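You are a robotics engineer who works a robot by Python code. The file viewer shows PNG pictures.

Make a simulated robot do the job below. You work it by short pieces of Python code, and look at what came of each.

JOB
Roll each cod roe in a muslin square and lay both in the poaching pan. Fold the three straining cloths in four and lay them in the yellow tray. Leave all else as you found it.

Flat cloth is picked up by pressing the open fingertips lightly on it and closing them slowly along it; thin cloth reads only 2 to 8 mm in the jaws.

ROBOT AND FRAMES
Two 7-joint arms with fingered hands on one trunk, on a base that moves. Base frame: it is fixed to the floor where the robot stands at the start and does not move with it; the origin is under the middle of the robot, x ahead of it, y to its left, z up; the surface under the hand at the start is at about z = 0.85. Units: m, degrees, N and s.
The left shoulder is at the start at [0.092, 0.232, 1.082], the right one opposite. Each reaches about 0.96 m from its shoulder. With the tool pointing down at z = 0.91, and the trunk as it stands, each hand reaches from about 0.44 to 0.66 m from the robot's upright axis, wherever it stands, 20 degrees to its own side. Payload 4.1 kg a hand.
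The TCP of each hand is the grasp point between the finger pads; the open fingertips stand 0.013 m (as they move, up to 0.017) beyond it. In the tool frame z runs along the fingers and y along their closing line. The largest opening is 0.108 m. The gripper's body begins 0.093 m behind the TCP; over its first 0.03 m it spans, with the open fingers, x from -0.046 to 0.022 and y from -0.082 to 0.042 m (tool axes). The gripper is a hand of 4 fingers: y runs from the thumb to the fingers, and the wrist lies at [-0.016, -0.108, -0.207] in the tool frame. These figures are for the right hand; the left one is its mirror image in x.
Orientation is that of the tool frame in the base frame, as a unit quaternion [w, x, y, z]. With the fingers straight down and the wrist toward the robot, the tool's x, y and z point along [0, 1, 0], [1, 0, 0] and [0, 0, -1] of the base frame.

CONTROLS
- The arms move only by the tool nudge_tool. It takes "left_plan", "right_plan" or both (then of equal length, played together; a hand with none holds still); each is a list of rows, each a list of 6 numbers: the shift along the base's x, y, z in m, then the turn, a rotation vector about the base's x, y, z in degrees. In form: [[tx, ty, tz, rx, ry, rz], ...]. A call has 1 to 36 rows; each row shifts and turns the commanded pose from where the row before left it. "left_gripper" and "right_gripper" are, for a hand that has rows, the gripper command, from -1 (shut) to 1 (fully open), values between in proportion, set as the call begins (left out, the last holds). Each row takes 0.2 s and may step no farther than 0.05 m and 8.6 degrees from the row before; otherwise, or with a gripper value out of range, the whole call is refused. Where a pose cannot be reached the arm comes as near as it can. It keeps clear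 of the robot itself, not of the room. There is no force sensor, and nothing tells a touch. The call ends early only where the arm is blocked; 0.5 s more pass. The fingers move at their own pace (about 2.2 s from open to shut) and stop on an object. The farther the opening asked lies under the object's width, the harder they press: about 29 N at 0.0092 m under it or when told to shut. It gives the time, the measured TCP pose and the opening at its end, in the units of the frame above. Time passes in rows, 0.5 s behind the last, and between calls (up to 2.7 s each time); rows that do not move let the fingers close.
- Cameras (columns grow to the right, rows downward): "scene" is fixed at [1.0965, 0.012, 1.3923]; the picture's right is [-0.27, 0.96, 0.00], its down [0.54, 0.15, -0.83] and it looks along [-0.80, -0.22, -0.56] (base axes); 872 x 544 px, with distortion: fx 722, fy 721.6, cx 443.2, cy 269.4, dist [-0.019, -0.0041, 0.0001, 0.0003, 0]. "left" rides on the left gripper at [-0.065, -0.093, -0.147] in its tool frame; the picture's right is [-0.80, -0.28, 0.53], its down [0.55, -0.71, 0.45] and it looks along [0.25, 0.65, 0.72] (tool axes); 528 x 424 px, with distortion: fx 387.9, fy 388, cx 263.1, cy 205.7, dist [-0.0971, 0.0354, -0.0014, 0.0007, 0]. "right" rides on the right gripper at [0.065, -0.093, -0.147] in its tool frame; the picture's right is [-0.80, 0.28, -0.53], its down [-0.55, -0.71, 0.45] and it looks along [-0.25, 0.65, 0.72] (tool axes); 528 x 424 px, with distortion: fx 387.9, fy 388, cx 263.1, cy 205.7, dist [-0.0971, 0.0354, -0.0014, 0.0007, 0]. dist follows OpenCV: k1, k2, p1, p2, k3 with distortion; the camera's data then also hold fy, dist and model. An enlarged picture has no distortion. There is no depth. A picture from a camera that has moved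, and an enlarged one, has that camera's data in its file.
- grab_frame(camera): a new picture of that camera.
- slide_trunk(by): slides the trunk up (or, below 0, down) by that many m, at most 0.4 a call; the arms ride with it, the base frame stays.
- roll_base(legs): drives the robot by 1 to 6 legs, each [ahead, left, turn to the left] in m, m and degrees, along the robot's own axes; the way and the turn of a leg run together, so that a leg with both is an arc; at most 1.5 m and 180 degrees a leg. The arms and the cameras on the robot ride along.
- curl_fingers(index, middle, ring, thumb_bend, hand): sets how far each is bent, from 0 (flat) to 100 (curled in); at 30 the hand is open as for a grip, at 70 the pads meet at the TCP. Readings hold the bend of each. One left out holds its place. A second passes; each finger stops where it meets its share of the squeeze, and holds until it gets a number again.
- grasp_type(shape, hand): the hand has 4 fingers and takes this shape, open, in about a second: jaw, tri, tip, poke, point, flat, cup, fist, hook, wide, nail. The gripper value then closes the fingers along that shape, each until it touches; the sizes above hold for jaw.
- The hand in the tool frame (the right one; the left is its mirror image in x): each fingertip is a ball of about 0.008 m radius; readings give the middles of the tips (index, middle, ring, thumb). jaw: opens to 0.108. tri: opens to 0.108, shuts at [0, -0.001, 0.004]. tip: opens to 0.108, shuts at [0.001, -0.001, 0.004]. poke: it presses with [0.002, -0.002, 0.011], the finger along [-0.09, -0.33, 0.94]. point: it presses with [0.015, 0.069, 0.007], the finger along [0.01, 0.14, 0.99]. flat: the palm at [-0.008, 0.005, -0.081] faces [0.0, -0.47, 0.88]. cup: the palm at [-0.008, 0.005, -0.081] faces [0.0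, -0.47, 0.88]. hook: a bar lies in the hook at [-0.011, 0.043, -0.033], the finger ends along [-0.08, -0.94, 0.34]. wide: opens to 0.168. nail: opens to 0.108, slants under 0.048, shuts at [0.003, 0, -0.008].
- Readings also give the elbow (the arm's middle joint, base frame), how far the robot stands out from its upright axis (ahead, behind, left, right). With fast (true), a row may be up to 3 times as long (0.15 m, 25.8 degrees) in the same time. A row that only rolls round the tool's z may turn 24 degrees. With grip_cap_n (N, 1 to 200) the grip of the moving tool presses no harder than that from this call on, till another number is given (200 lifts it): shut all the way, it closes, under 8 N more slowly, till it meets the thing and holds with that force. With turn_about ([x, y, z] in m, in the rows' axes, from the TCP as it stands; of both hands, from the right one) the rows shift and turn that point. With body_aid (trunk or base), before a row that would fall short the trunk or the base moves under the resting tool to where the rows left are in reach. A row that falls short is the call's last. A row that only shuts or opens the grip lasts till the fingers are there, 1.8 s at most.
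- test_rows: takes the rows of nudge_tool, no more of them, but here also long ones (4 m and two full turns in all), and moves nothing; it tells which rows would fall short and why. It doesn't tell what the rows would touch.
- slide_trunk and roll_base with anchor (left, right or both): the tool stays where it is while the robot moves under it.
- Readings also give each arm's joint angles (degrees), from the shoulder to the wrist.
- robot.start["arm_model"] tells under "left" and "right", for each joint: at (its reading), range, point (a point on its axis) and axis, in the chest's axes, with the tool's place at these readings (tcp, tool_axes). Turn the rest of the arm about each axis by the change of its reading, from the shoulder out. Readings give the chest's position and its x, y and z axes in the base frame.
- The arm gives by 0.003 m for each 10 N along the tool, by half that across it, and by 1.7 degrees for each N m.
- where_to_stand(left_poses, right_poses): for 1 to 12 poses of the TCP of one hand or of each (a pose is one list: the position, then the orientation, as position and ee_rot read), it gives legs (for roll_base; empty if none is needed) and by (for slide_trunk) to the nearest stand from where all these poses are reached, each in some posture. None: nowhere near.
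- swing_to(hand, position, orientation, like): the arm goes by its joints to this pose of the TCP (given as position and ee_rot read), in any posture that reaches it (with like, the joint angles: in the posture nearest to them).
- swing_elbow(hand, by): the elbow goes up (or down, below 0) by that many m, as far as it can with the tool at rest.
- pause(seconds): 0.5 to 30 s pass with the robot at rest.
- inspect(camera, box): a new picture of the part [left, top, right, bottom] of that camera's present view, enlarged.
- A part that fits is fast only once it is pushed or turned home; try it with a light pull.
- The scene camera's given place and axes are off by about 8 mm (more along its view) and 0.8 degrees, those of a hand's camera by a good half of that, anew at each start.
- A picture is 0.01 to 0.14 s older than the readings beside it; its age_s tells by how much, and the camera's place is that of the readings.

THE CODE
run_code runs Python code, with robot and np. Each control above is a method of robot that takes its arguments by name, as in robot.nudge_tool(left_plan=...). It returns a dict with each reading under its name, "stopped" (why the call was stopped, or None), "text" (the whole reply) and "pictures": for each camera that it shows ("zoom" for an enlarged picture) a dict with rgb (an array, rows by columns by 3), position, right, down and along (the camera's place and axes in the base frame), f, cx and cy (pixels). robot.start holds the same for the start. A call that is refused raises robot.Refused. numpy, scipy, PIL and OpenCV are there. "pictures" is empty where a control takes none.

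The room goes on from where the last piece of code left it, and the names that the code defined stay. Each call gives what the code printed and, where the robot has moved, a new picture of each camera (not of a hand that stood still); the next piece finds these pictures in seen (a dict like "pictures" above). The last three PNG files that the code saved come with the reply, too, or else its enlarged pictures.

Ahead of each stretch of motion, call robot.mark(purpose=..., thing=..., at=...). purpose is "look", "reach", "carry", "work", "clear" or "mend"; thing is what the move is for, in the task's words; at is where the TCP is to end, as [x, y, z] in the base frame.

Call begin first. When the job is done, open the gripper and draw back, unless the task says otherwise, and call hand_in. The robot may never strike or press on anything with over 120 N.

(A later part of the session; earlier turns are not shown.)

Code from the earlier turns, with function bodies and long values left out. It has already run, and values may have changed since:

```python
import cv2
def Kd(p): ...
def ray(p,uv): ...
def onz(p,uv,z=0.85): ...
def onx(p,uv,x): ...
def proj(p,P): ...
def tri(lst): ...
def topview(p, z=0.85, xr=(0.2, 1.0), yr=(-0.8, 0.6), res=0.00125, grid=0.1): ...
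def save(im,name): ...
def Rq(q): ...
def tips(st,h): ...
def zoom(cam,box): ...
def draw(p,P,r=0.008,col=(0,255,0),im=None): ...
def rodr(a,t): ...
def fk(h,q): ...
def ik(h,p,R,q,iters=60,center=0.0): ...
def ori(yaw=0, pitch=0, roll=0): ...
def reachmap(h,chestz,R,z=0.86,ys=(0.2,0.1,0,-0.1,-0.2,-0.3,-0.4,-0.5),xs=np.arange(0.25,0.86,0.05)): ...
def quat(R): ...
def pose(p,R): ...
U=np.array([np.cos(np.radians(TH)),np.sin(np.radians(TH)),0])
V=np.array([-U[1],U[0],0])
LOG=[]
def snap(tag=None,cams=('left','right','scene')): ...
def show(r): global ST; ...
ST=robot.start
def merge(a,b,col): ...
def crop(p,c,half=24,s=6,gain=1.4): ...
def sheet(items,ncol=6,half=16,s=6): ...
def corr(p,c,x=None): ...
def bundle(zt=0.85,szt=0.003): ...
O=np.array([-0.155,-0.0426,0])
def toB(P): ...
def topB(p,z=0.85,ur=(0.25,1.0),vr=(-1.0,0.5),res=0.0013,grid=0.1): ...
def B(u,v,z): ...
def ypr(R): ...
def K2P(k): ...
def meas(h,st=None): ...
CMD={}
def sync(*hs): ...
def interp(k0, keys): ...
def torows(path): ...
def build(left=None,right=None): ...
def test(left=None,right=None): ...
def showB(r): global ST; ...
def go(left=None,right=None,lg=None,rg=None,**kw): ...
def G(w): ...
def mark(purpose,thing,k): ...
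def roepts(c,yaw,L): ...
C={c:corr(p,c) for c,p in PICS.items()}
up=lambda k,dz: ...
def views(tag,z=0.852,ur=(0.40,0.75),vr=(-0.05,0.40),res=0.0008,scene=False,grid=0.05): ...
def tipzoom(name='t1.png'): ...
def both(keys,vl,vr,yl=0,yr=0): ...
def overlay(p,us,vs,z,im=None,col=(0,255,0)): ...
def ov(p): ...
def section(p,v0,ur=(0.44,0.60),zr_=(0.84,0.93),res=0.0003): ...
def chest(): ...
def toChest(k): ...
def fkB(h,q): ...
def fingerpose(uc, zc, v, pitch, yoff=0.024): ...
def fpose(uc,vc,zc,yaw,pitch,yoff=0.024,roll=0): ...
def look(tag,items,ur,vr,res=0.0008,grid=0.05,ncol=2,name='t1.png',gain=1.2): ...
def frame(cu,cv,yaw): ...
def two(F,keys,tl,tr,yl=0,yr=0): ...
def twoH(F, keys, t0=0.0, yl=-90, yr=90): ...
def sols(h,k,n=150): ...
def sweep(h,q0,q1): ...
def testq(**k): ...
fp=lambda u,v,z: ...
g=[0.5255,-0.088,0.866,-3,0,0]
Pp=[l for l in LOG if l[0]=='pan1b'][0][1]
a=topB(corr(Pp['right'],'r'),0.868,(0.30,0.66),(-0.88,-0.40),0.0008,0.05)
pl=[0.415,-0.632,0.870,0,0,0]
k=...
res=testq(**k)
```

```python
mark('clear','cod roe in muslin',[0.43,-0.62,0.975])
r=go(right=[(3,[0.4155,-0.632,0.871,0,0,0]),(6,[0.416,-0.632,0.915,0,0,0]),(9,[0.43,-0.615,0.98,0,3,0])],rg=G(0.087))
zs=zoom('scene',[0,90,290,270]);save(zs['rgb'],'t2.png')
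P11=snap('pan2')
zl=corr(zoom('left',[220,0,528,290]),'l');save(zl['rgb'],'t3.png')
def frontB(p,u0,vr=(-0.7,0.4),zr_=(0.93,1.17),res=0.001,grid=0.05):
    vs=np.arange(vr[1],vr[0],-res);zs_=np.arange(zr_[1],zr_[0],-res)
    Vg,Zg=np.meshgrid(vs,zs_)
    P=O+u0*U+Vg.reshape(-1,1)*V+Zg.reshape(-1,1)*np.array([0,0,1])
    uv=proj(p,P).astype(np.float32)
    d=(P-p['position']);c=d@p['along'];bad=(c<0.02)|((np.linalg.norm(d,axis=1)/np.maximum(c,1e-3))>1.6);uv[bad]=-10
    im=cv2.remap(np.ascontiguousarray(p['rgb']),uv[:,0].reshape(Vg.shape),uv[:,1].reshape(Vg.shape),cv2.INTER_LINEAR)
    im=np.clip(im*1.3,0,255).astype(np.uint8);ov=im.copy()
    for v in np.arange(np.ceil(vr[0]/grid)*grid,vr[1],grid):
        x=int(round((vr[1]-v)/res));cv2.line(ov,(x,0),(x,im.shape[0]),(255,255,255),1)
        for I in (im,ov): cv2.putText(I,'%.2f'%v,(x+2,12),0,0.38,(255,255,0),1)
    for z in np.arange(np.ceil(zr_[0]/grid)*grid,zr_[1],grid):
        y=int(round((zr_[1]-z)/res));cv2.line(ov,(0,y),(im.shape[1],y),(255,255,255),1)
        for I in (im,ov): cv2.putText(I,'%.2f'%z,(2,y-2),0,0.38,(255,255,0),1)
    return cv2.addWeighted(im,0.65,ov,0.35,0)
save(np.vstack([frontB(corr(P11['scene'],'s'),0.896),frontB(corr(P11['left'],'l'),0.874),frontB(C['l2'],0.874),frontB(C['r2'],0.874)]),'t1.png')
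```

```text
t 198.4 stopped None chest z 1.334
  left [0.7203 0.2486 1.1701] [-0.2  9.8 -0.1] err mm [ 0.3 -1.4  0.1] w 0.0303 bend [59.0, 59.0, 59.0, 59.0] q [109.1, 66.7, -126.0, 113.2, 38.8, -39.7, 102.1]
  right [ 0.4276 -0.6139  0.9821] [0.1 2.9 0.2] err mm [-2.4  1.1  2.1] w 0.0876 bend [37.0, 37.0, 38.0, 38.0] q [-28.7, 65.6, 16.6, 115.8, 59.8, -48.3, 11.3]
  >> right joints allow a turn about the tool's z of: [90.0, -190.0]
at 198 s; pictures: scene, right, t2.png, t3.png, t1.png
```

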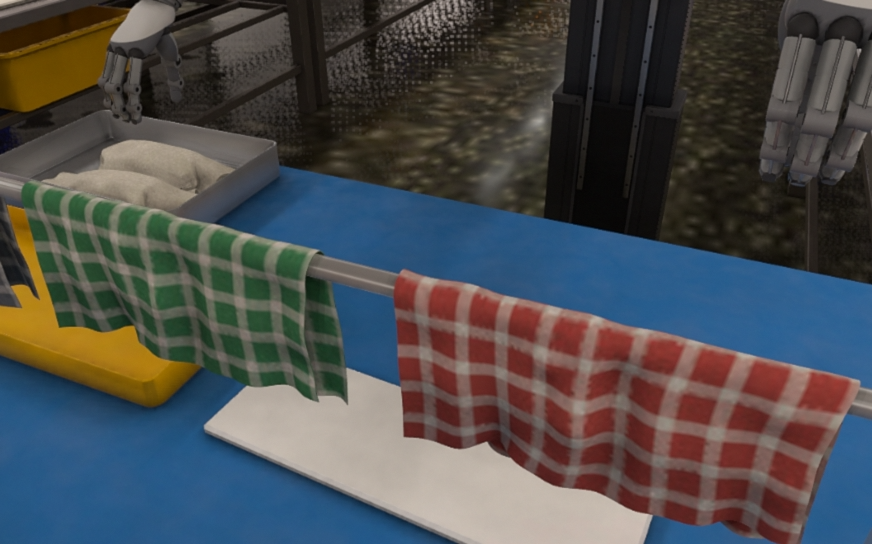

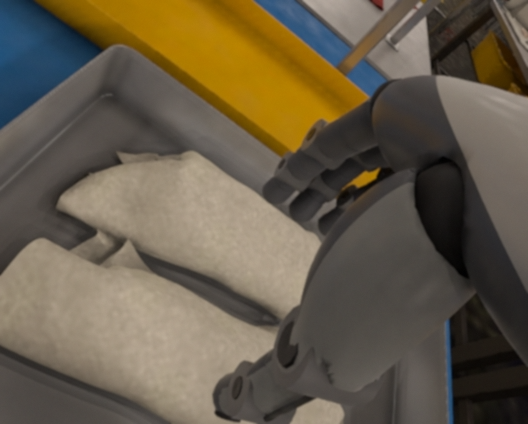

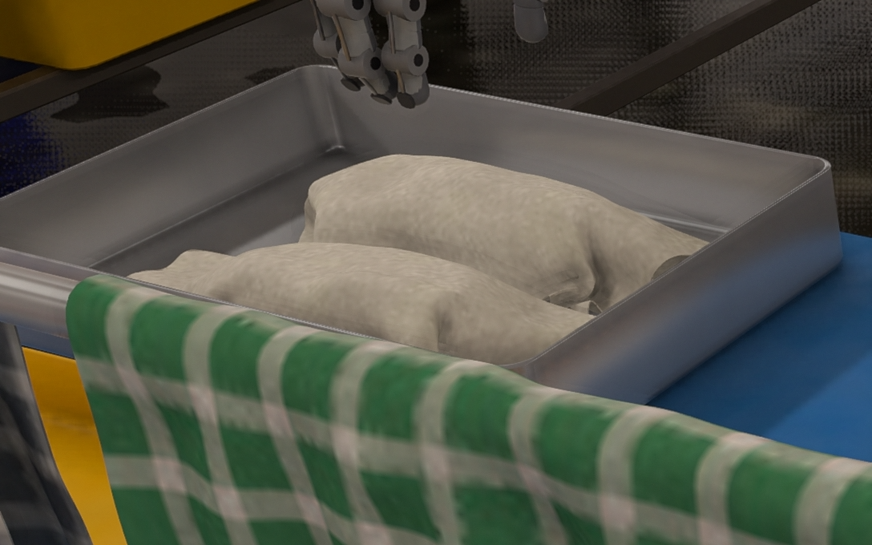

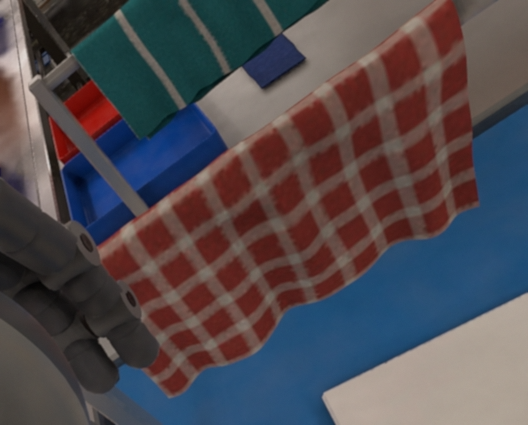

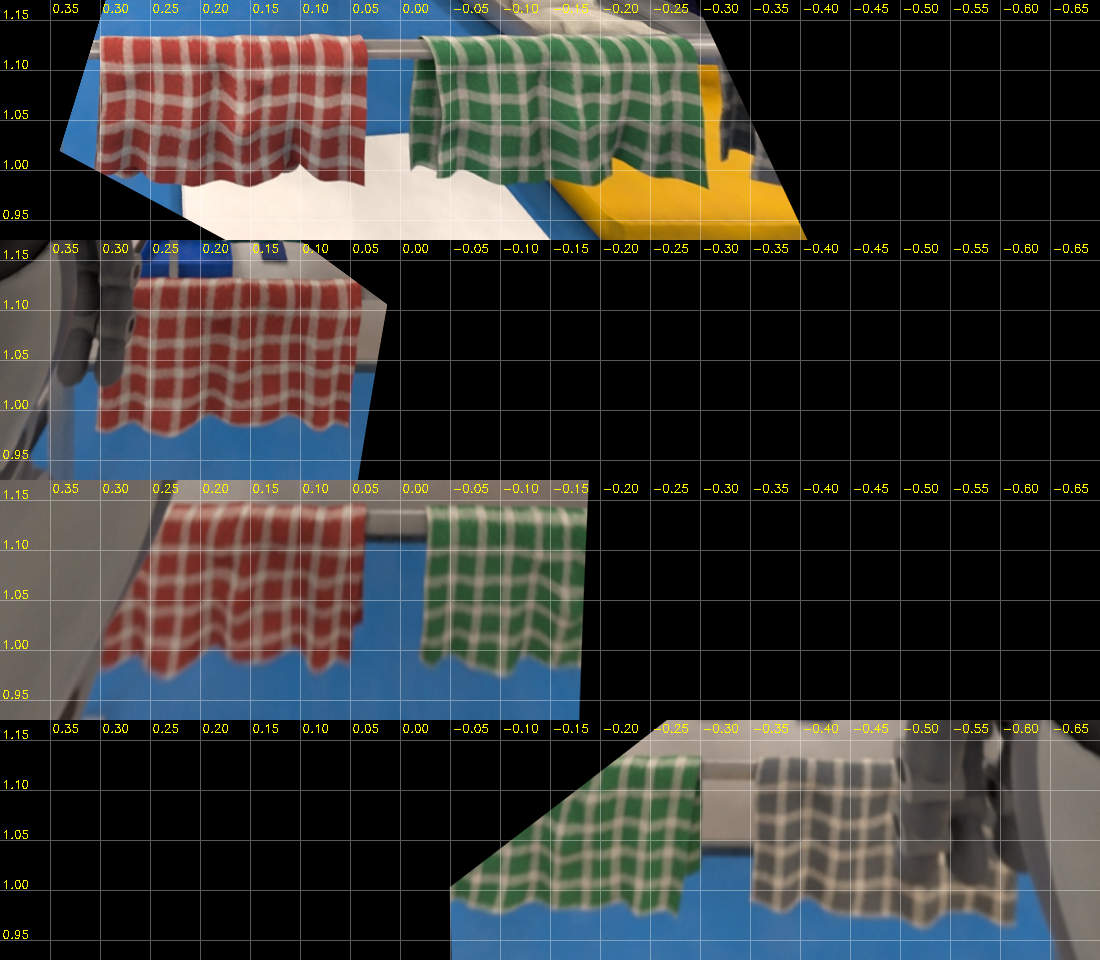

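```python
Sc=corr(P11['scene'],'s')
def sec(p,v): return section(p,v,ur=(0.85,0.92),zr_=(1.09,1.15),res=0.00025)
a1,a2=sec(Sc,0.003),sec(C['l2'],0.003)
b1,b2,b3=sec(Sc,-0.305),sec(C['r2'],-0.325),sec(C['r0'],-0.315)
c1,c2,c3=sec(Sc,0.20),sec(C['l0'],0.20),sec(corr(P11['left'],'l'),0.20)
save(np.vstack([np.hstack([a1,a2,a1//2+a2//2,a1*0]),np.hstack([b1,b2,b3,b1//2+b2//2]),np.hstack([c1,c2,c3,c1//2+c3//2])]),'t1.png')
```

```text
at 198 s; pictures: t1.png
```

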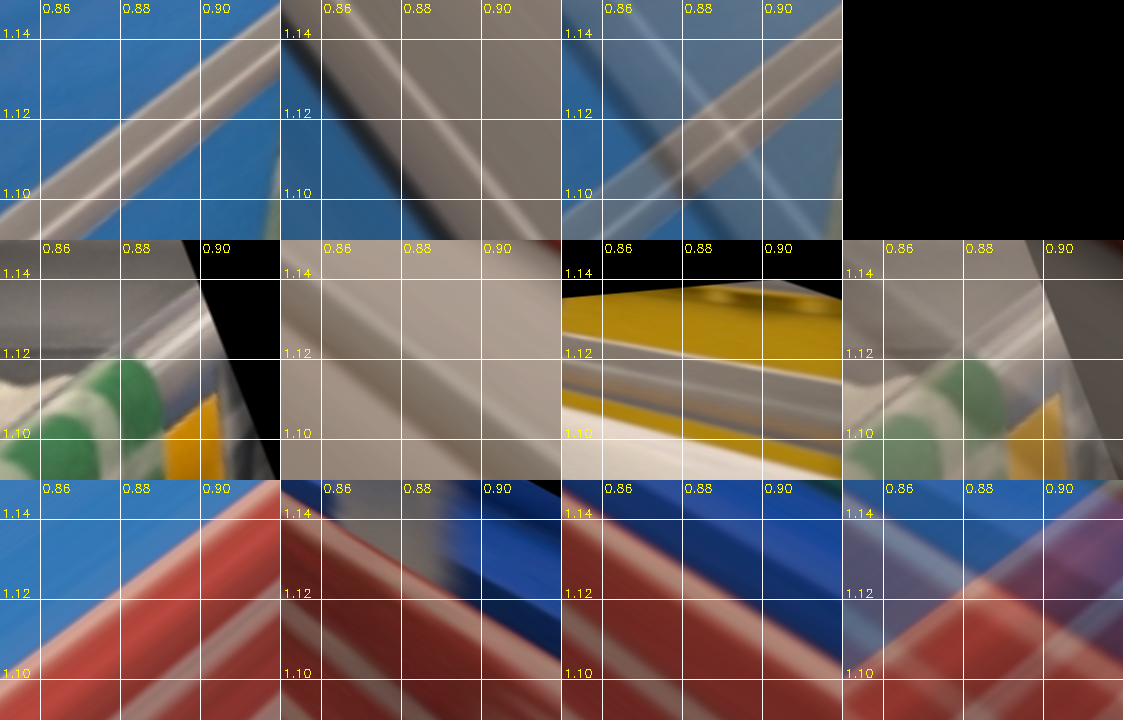

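```python
RU,RZ=0.8855,1.113
def rail(v,back=0.0,pitch=25,yaw=0,du=0,dz=0):
    zt=ori(yaw,pitch,0)[:,2];d=-(0.0015+back)*zt
    return [RU+du+d[0],v+d[1],RZ+dz+d[2],yaw,pitch,0]
vL,vR=0.272,0.063
k=dict(left=[(10,[0.725,0.25,1.172,0,11,0]),(19,rail(vL,0.075)),(24,rail(vL,0.035))],right=[(9,[0.60,-0.33,1.11,0,13,0]),(19,rail(vR-0.015,0.08)),(24,rail(vR,0.035))])
res=testq(left=k['left']+[(28,rail(vL,0))],right=k['right']+[(28,rail(vR,0))]);print(res)
if res.startswith('every'):
    mark('reach','red straining cloth',rail(vR))
    r=go(**k,lg=G(0.048),rg=G(0.048))
    P=snap('rail1')
    def sec2(p,v,h):
        im=section(p,v,ur=(0.83,0.93),zr_=(1.08,1.17),res=0.00025)
        f=lambda u,z:(int((u-0.83)/0.00025),int((1.17-z)/0.00025))
        cv2.circle(im,f(RU,RZ),42,(0,255,0),1)
        for t in toB(tips(ST,h))[[0,3]]: cv2.circle(im,f(t[0],t[2]),32,(255,255,0),1)
        return im
    save(np.hstack([sec2(corr(P['left'],'l'),0.22,'left'),sec2(corr(P['right'],'r'),0.11,'right')]),'t1.png')
```

```text
!! too fast right 0.0589 1.6
every row is in reach
!! too fast right 0.0589 1.6
Traceback (most recent call last):
  File "code78", line 11, in <module>
    r=go(**k,lg=G(0.048),rg=G(0.048))
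  File "code12", line 49, in go
    r=robot.nudge_tool(**args,**kw)
Refused: row 11 steps farther than a row can; nothing moved
at 198 s; pictures: scene
```

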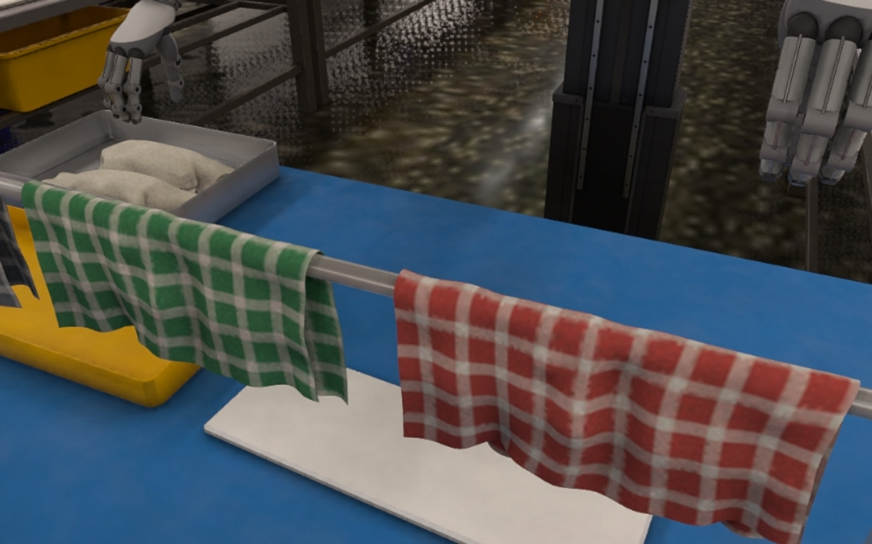

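```python
def build(left=None,right=None):
    for sc in np.arange(1,2.5,0.04):
        paths={h:interp(CMD[h],[(int(np.ceil(a*sc-1e-9)),b) for a,b in k]) for h,k in (('left',left),('right',right)) if k is not None}
        n=max(len(p) for p in paths.values())
        for h in paths: paths[h]=np.vstack([paths[h]]+[paths[h][-1:]]*(n-len(paths[h])))
        rows={h:torows(p) for h,p in paths.items()}
        if all(np.linalg.norm(np.array(r)[:,:3],axis=1).max()<=0.0495 and np.linalg.norm(np.array(r)[:,3:],axis=1).max()<=8.5 for r in rows.values()): break
    if n-1>36: print('!! rows',n-1)
    return paths,rows
mark('reach','red straining cloth',rail(vR))
k=dict(left=[(10,[0.725,0.25,1.172,0,11,0]),(21,rail(vL,0.075)),(25,rail(vL,0.035))],right=[(10,[0.60,-0.33,1.11,0,13,0]),(21,rail(vR-0.025,0.08)),(25,rail(vR,0.035))])
r=go(**k,lg=G(0.048),rg=G(0.048))
P=snap('rail1')
def sec2(p,v,h):
    im=section(p,v,ur=(0.83,0.93),zr_=(1.08,1.17),res=0.00025)
    f=lambda u,z:(int((u-0.83)/0.00025),int((1.17-z)/0.00025))
    cv2.circle(im,f(RU,RZ),42,(0,255,0),1)
    for t in toB(tips(ST,h))[[0,3]]: cv2.circle(im,f(t[0],t[2]),32,(255,255,0),1)
    return im
save(np.hstack([sec2(corr(P['left'],'l'),0.22,'left'),sec2(corr(P['right'],'r'),0.11,'right')]),'t1.png')
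```

```text
t 204.8 stopped None chest z 1.3324
  left [0.8704 0.2725 1.1457] [-0.1 24.9 -0.2] err mm [ 0.4  0.5 -0.4] w 0.0463 bend [52.0, 52.0, 52.0, 53.0] q [90.0, 57.1, -112.1, 83.3, 17.6, -31.1, 108.7]
  right [0.8691 0.0647 1.1468] [ 0.1 25.2 -0.2] err mm [-0.9  1.7  0.7] w 0.0475 bend [52.0, 52.0, 52.0, 53.0] q [68.4, 7.2, -49.6, 60.5, 2.4, -65.2, 64.5]
  >> left joints allow a turn about the tool's z of: [90.0, -50.0] | right joints allow a turn about the tool's z of: [40.0, -80.0]
at 205 s; pictures: scene, right, left, t1.png
```

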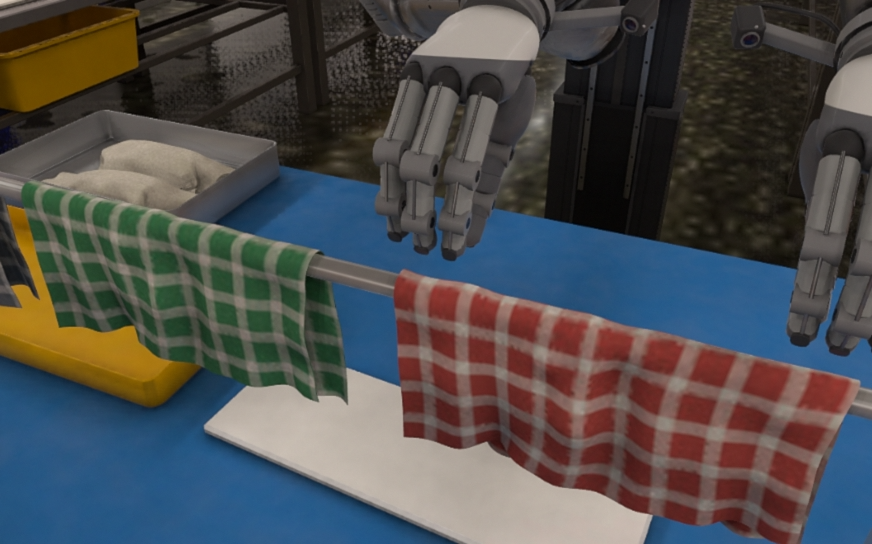

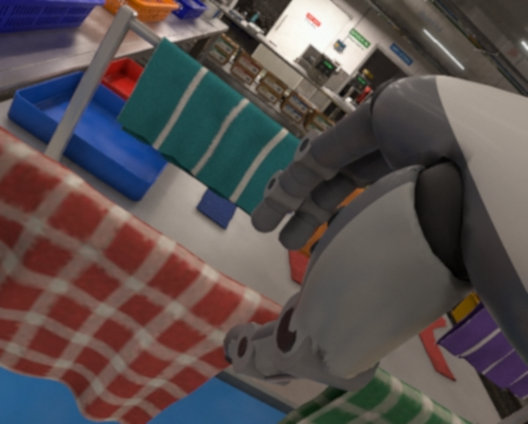

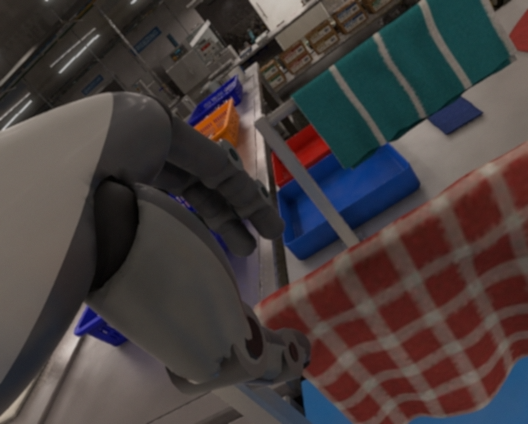

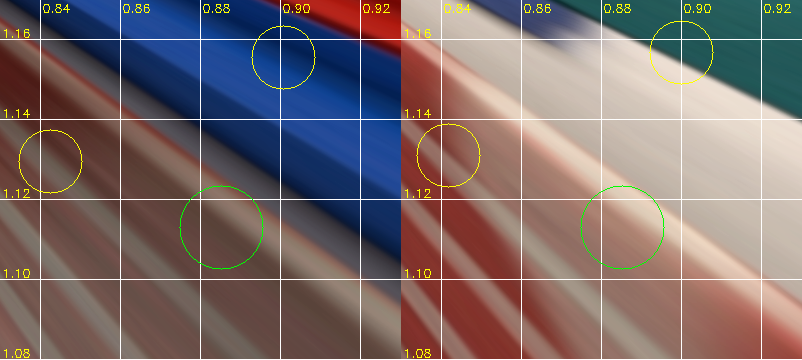

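```python
r=go(left=[(4,rail(vL,0))],right=[(4,rail(vR-0.001,0))])
mark('work','red straining cloth',rail(vR,0.05))
r=go(left=[(1,rail(vL,0))],right=[(1,rail(vR-0.001,0))],lg=-1,rg=-1,grip_cap_n=8)
print(toB(tips(r,'left')),toB(tips(r,'right')))
tipzoom()
```

```text
t 206.1 stopped None chest z 1.3324
  left [0.8855 0.2719 1.1134] [-0.1 24.8 -0.3] err mm [ 0.7 -0.1 -1. ] w 0.0463 bend [52.0, 52.0, 52.0, 53.0] q [85.5, 53.9, -109.7, 77.4, 15.2, -29.2, 109.2]
  right [0.8838 0.0652 1.1153] [ 0.1 25.2 -0.2] err mm [-1.1  3.2  0.9] w 0.0475 bend [52.0, 52.0, 52.0, 53.0] q [68.0, 5.5, -50.7, 53.8, 1.1, -59.4, 66.1]
  >> left joints allow a turn about the tool's z of: [70.0, -50.0] | right joints allow a turn about the tool's z of: [40.0, -70.0]
t 208.0 stopped None chest z 1.3337
  left [0.8862 0.2723 1.116 ] [-0.1 25.1 -0.2] err mm [1.3 0.3 1.6] w 0.0086 bend [62.0, 62.0, 63.0, 68.0] q [85.6, 54.0, -109.7, 77.3, 15.1, -29.2, 109.1]
  right [0.8835 0.063  1.1201] [ 0.3 25.5 -0.2] err mm [-1.4  1.   5.7] w 0.0065 bend [63.0, 63.0, 66.0, 68.0] q [68.1, 5.6, -50.7, 53.7, 1.0, -59.3, 66.0]
  >> left joints allow a turn about the tool's z of: [70.0, -50.0] | right joints allow a turn about the tool's z of: [40.0, -70.0]
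[[0.9031 0.2631 1.119 ]
 [0.9049 0.2811 1.1188]
 [0.9006 0.2993 1.1215]
 [0.8754 0.2722 1.1072]] [[0.9001 0.0716 1.1233]
 [0.9003 0.0535 1.1218]
 [0.8959 0.0356 1.1247]
 [0.8716 0.0622 1.1097]]
at 208 s; pictures: scene, right, left, t1.png
```

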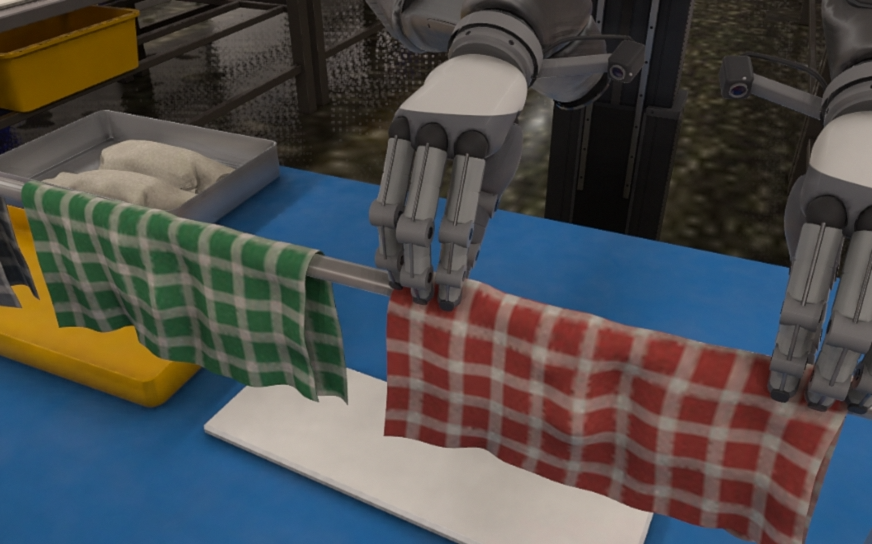

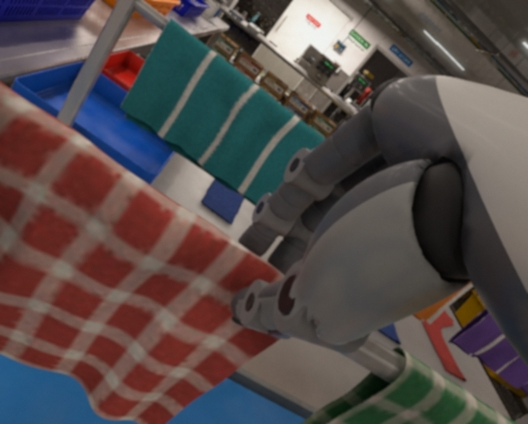

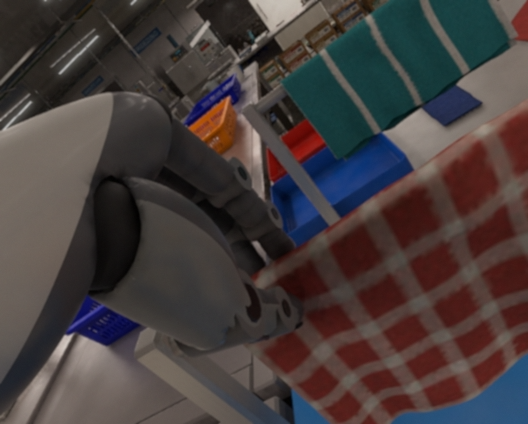

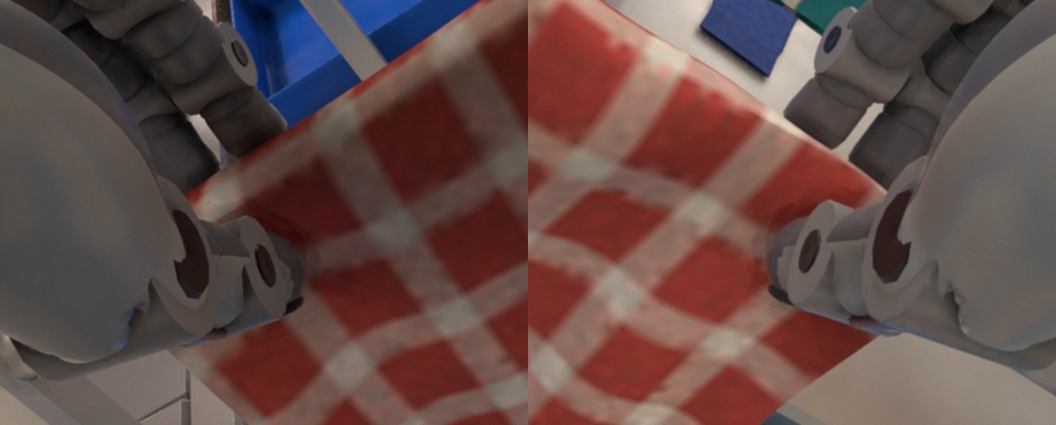

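```python
r=go(left=[(11,rail(vL,0.02)),(13,rail(vL,0.024)),(17,rail(vL,0.055))],right=[(11,rail(vR-0.001,0.021)),(13,rail(vR-0.001,0.025)),(17,rail(vR-0.001,0.055))])
tipzoom()
```

```text
t 214.6 stopped None chest z 1.3339
  left [0.861  0.2726 1.1644] [ 0.1 24.8 -0.3] err mm [-0.6  0.6  0.2] w 0.0033 bend [68.0, 69.0, 70.0, 71.0] q [92.2, 58.9, -112.7, 86.5, 19.5, -32.1, 107.5]
  right [0.8595 0.0636 1.1651] [ 0.2 25.3 -0.1] err mm [-2.1  1.6  0.9] w 0.0028 bend [70.0, 70.0, 71.0, 71.0] q [68.2, 7.7, -47.8, 64.3, 2.4, -68.5, 62.7]
  >> left joints allow a turn about the tool's z of: [90.0, -60.0] | right joints allow a turn about the tool's z of: [40.0, -90.0]
at 215 s; pictures: scene, right, left, t1.png
```

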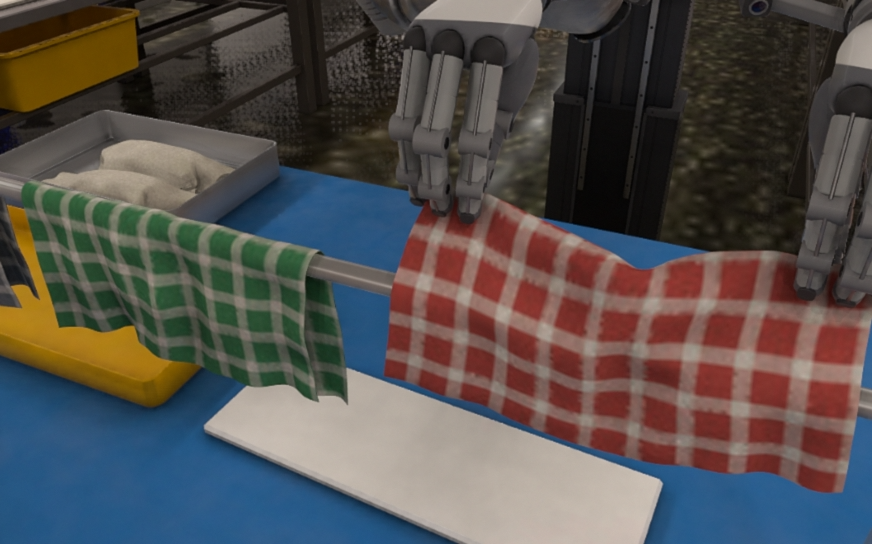

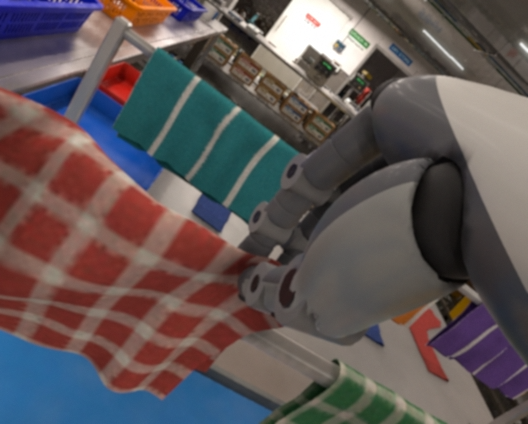

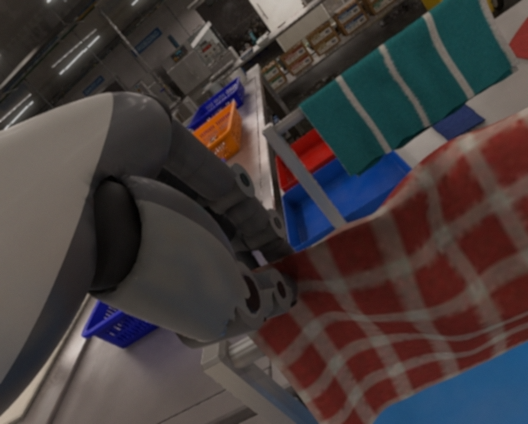

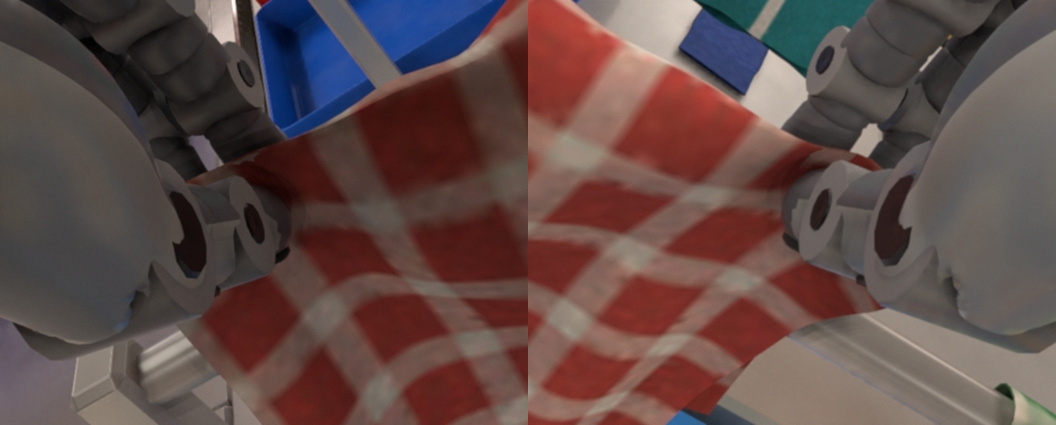

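```python
def testkeys(L,R,stand=(0,0,0)):
    def tr(k):
        a=np.radians(-stand[2]);du,dv=k[0]-stand[0],k[1]-stand[1]
        return [du*np.cos(a)-dv*np.sin(a),du*np.sin(a)+dv*np.cos(a),k[2],k[3]-stand[2],k[4],k[5]]
    pl=[CMD['left']]+[tr(k) for k in L];pr=[CMD['right']]+[tr(k) for k in R]
    r=robot.test_rows(left_plan=torows(pl),right_plan=torows(pr))
    return ' | '.join(l[:330] for l in r['text'].split('\n') if 'fingertips at' not in l)
def seq(vc,uf,slot,far='right'):
    L=[];R=[]
    def add(l,r): L.append(l);R.append(r)
    for u,z,p in ((uf+0.16,1.15,15),(uf+0.135,0.985,10),(uf+0.06,0.91,20),(uf+0.005,0.872,25),(uf-0.01,0.93,10)):
        add([u,vc+0.11,z,0,p,0],[u,vc-0.11,z,0,p,0])
    ul,ur_=(uf+0.022,uf+0.112) if far=='right' else (uf+0.112,uf+0.022)
    add([ul,vc+0.09,0.93,-60,0,0],[ur_,vc-0.09,0.93,60,0,0])
    for z in (0.90,0.862,1.02): add([ul,vc,z,-90,0,0],[ur_,vc,z,90,0,0])
    du=0.675-uf
    for v,z,p in ((slot-0.135,1.04,0),(slot-0.135,0.99,0),(slot-0.06,0.91,12),(slot,0.875,18),(slot+0.02,0.96,5)):
        add([ul+du,v,z,-90,p,0],[ur_+du,v,z,90,-p,0])
    return L,R
for stand in ((0.10,-0.40,0),(0.13,-0.40,0),(0.10,-0.36,-10),(0.06,-0.45,0)):
    for far in ('right','left'):
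        print(stand,far,testkeys(*seq(-0.11,0.55,-0.645,far),stand=stand))
```

```text
(0.1, -0.4, 0) right left hand would fall short: row 10, 11, 12 (row 10: the arm is stretched; short by 0.024 m and 0.0 degrees; the last pose is in reach with the trunk moved by 0.05 m; with body_aid the robot looks for a place from which the rows are in reach)
(0.1, -0.4, 0) left left hand would fall short: row 10, 11, 12, 13, 14 (row 10: the arm is stretched; short by 0.099 m and 0.0 degrees; the last pose is in reach with the trunk moved by -0.15 m; with body_aid the robot looks for a place from which the rows are in reach) | right hand would fall short: row 13 (row 13: the arm would meet the other arm; short by 0.046 m and 4.0 degrees; another posture of the arm reaches the last pose; with body_aid the robot looks for a place from which the rows are in reach)
(0.13, -0.4, 0) right every row is in reach
(0.13, -0.4, 0) left left hand would fall short: row 10, 11, 12, 13 (row 10: the arm is stretched; short by 0.063 m and 0.0 degrees; another posture of the arm reaches the last pose; with body_aid the robot looks for a place from which the rows are in reach)
(0.1, -0.36, -10) right every row is in reach
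(0.1, -0.36, -10) left left hand would fall short: row 10, 11, 12, 13 (row 10: the arm is stretched; short by 0.072 m and 0.0 degrees; the last pose is in reach with the trunk moved by 0.05 m; with body_aid the robot looks for a place from which the rows are in reach)
(0.06, -0.45, 0) right left hand would fall short: row 11 (row 11: the arm is stretched; short by 0.051 m and 0.0 degrees; another posture of the arm reaches the last pose; with body_aid the robot looks for a place from which the rows are in reach) | right hand would fall short: row 7, 8, 9 (row 7: the arm is stretched; short by 0.012 m and 4.0 degrees; another posture of the arm reaches the last pose; with body_aid the robot looks for a place from which the rows are in reach)
(0.06, -0.45, 0) left left hand would fall short: row 10, 11, 12, 13, 14 (row 10: the arm is stretched; short by 0.11 m and 0.0 degrees; the last pose is in reach with the trunk moved by -0.2 m; with body_aid the robot looks for a place from which the rows are in reach) | right hand would fall short: row 13 (row 13: the arm would meet the other arm; short by 0.048 m and 4.0 degrees; another posture of the arm reaches the last pose; with body_aid the robot looks for a place from which the rows are in reach)
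at 217 s; pictures: scene
```

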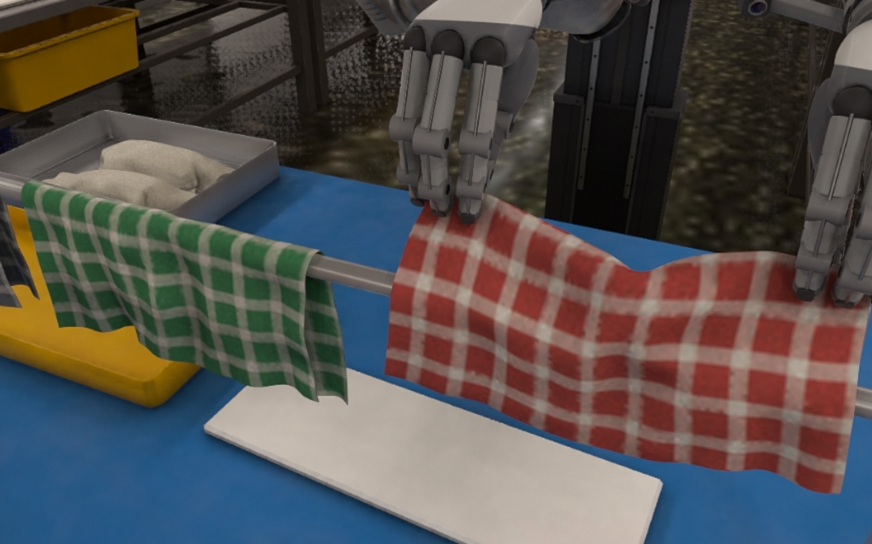

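```python
vc=0.167;hs=0.1095
mark('carry','red straining cloth',[0.55,-0.22,0.872])
def pair(keys,hs):
    return dict(left=[(a,[u,v+hs,z,0,p,0]) for a,u,v,z,p in keys],right=[(a,[u,v-hs,z,0,p,0]) for a,u,v,z,p in keys])
k=pair([(4,0.83,0.167,1.225,22),(9,0.72,0.20,1.235,17),(16,0.565,0.285,1.10,10)],hs)
res=testq(**k);print(res)
if res.startswith('every'):
    r=go(**k,grip_cap_n=12)
    P=snap('hang');save(np.hstack([P['left']['rgb'],P['right']['rgb']]),'t1.png')
    print(r['left_elbow'],r['right_elbow'],r['stands out'])
```

```text
every row is in reach
t 221.2 stopped None chest z 1.333
  left [0.5641 0.3934 1.0988] [ 0.2 10.  -0.3] err mm [-0.9 -1.1 -1.2] w 0.0 bend [67.0, 70.0, 72.0, 70.0] q [89.3, 97.2, -122.0, 131.0, 12.8, -37.7, 99.8]
  right [0.5617 0.176  1.101 ] [ 0.3 10.2 -0.1] err mm [-3.3  0.5  1. ] w 0.0012 bend [70.0, 71.0, 72.0, 71.0] q [82.5, 11.6, -83.3, 107.1, 34.4, -100.8, 109.8]
  >> left joints allow a turn about the tool's z of: [40.0, -100.0] | right joints allow a turn about the tool's z of: [70.0, -90.0]
[0.1004, 0.5239, 1.4461] [0.2829, -0.2789, 1.2873] [0.612, 0.289, 0.68, 0.306]
at 221 s; pictures: scene, right, left, t1.png
```

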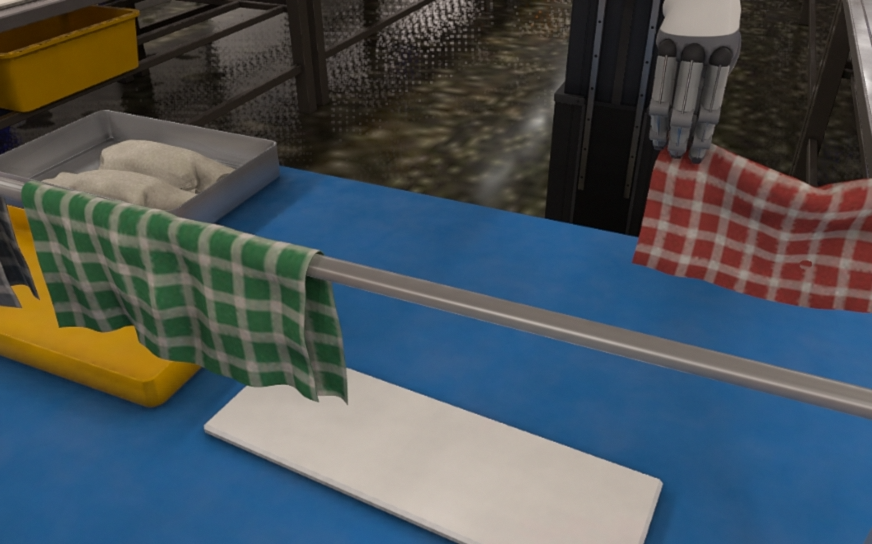

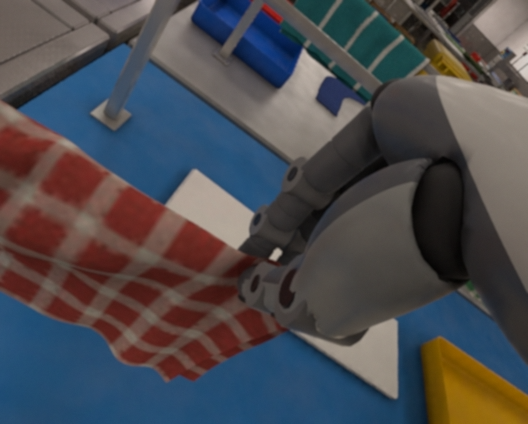

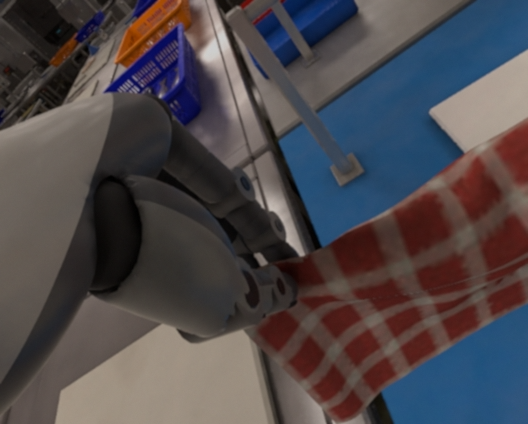

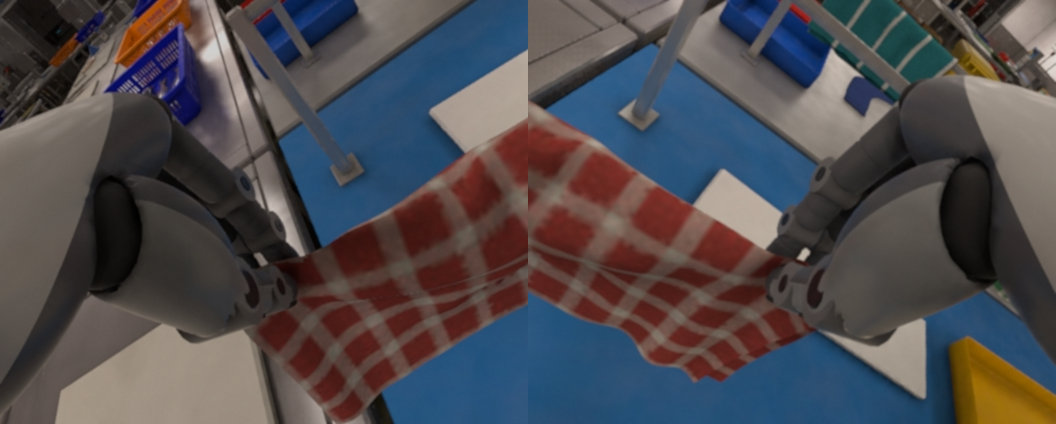

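```python
r=robot.roll_base(legs=[[0.135,-0.40,0]])
ST=r;sync();showB(r);print(r['robot x, y, heading'],toB([r['robot x, y, heading'][0],r['robot x, y, heading'][1],0]),r['stopped'])
zs=zoom('scene',[200,100,640,380]);save(zs['rgb'],'t2.png')
P=snap('hang2');u0=meas('left')[0]
save(np.vstack([frontB(corr(P['scene'],'s'),u0,vr=(-0.32,0.1),zr_=(0.92,1.15),res=0.0006,grid=0.02)]),'t1.png')
```

```text
t 225.4 stopped None chest z 1.3332
  left [ 0.7007 -0.0043  1.1   ] [ 0.2  9.9 -0.2] err mm [0. 0. 0.] w 0.0 bend [67.0, 70.0, 72.0, 70.0] q [89.3, 97.3, -122.1, 131.0, 12.9, -37.6, 99.7]
  right [ 0.6976 -0.2218  1.1009] [ 0.3 10.   0. ] err mm [0. 0. 0.] w 0.0012 bend [70.0, 71.0, 72.0, 71.0] q [82.5, 11.5, -83.2, 107.0, 34.5, -100.7, 109.6]
[-0.0721, -0.4575, -7.4] [[ 0.1349 -0.401   0.    ]] None
at 226 s; pictures: scene, right, left, t2.png, t1.png
```

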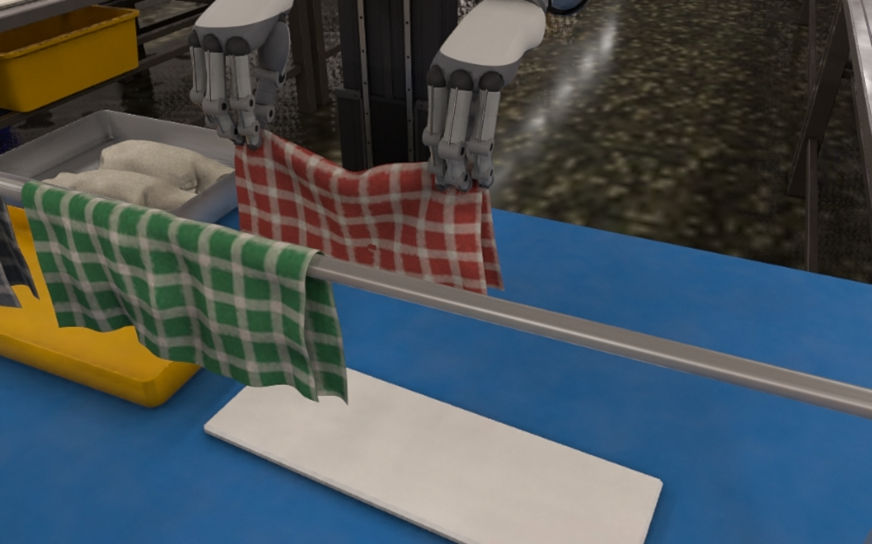

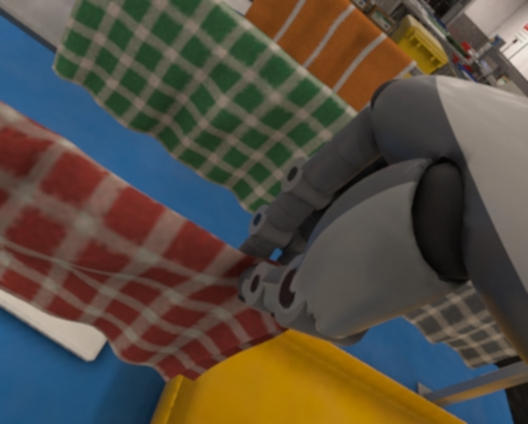

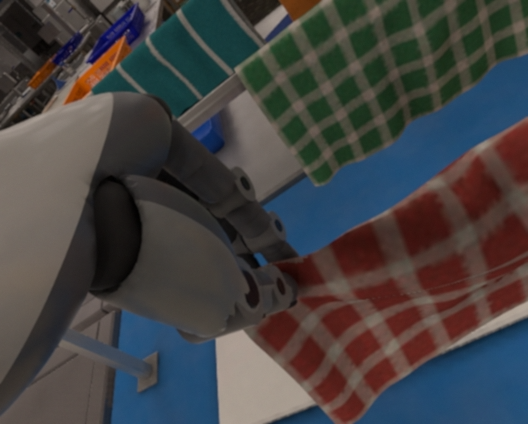

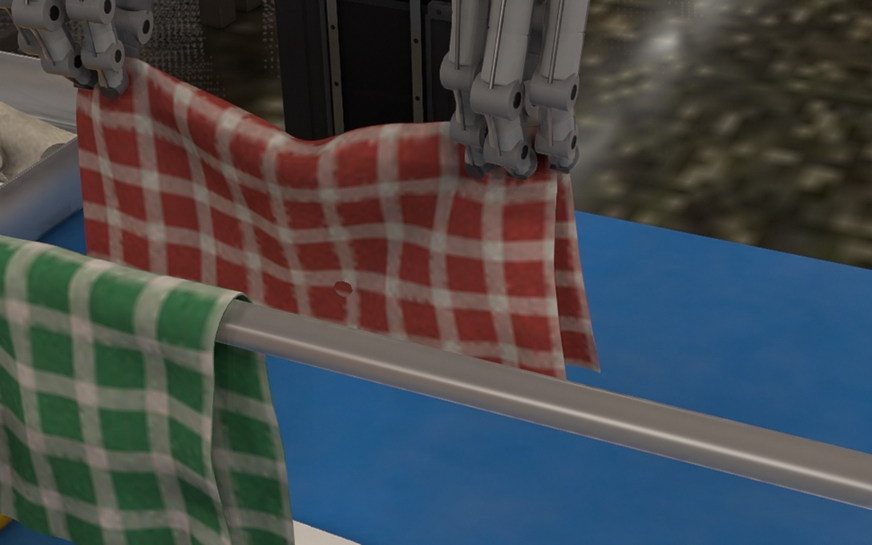

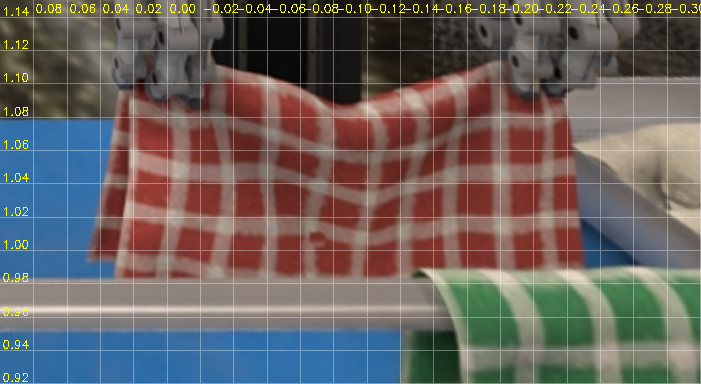

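```python
vc=-0.113;hs=0.1135
mark('work','red straining cloth',[0.55,vc-hs,0.872])
k=pair([(4,0.695,vc,0.99,10),(7,0.665,vc,0.945,15),(10,0.615,vc,0.903,22),(14,0.55,vc,0.873,28)],hs)
res=testq(**k);print(res)
if res.startswith('every'):
    r=go(**k)
    zs=zoom('scene',[240,180,600,400]);save(zs['rgb'],'t2.png')
    P=look('laid1',[('left',0.853),('right',0.853),('scene',0.853)],(0.48,0.76),(-0.30,0.10),res=0.0007,grid=0.05)
```

```text
every row is in reach
t 229.9 stopped None chest z 1.332
  left [0.5477 0.0006 0.8728] [-0.3 28.   0.1] err mm [-2.3  0.1 -0.2] w 0.0 bend [68.0, 70.0, 72.0, 70.0] q [35.9, 81.1, -114.5, 113.6, -59.9, -66.9, 147.4]
  right [ 0.5513 -0.2267  0.8726] [ 0.1 28.   0. ] err mm [ 1.3 -0.2 -0.4] w 0.0012 bend [70.0, 71.0, 72.0, 71.0] q [53.3, -3.4, -113.4, 94.3, -7.1, -111.1, 124.5]
  >> left joints allow a turn about the tool's z of: [120.0, -120.0] | right joints allow a turn about the tool's z of: [20.0, -170.0]
at 230 s; pictures: scene, right, left, t2.png, t1.png
```

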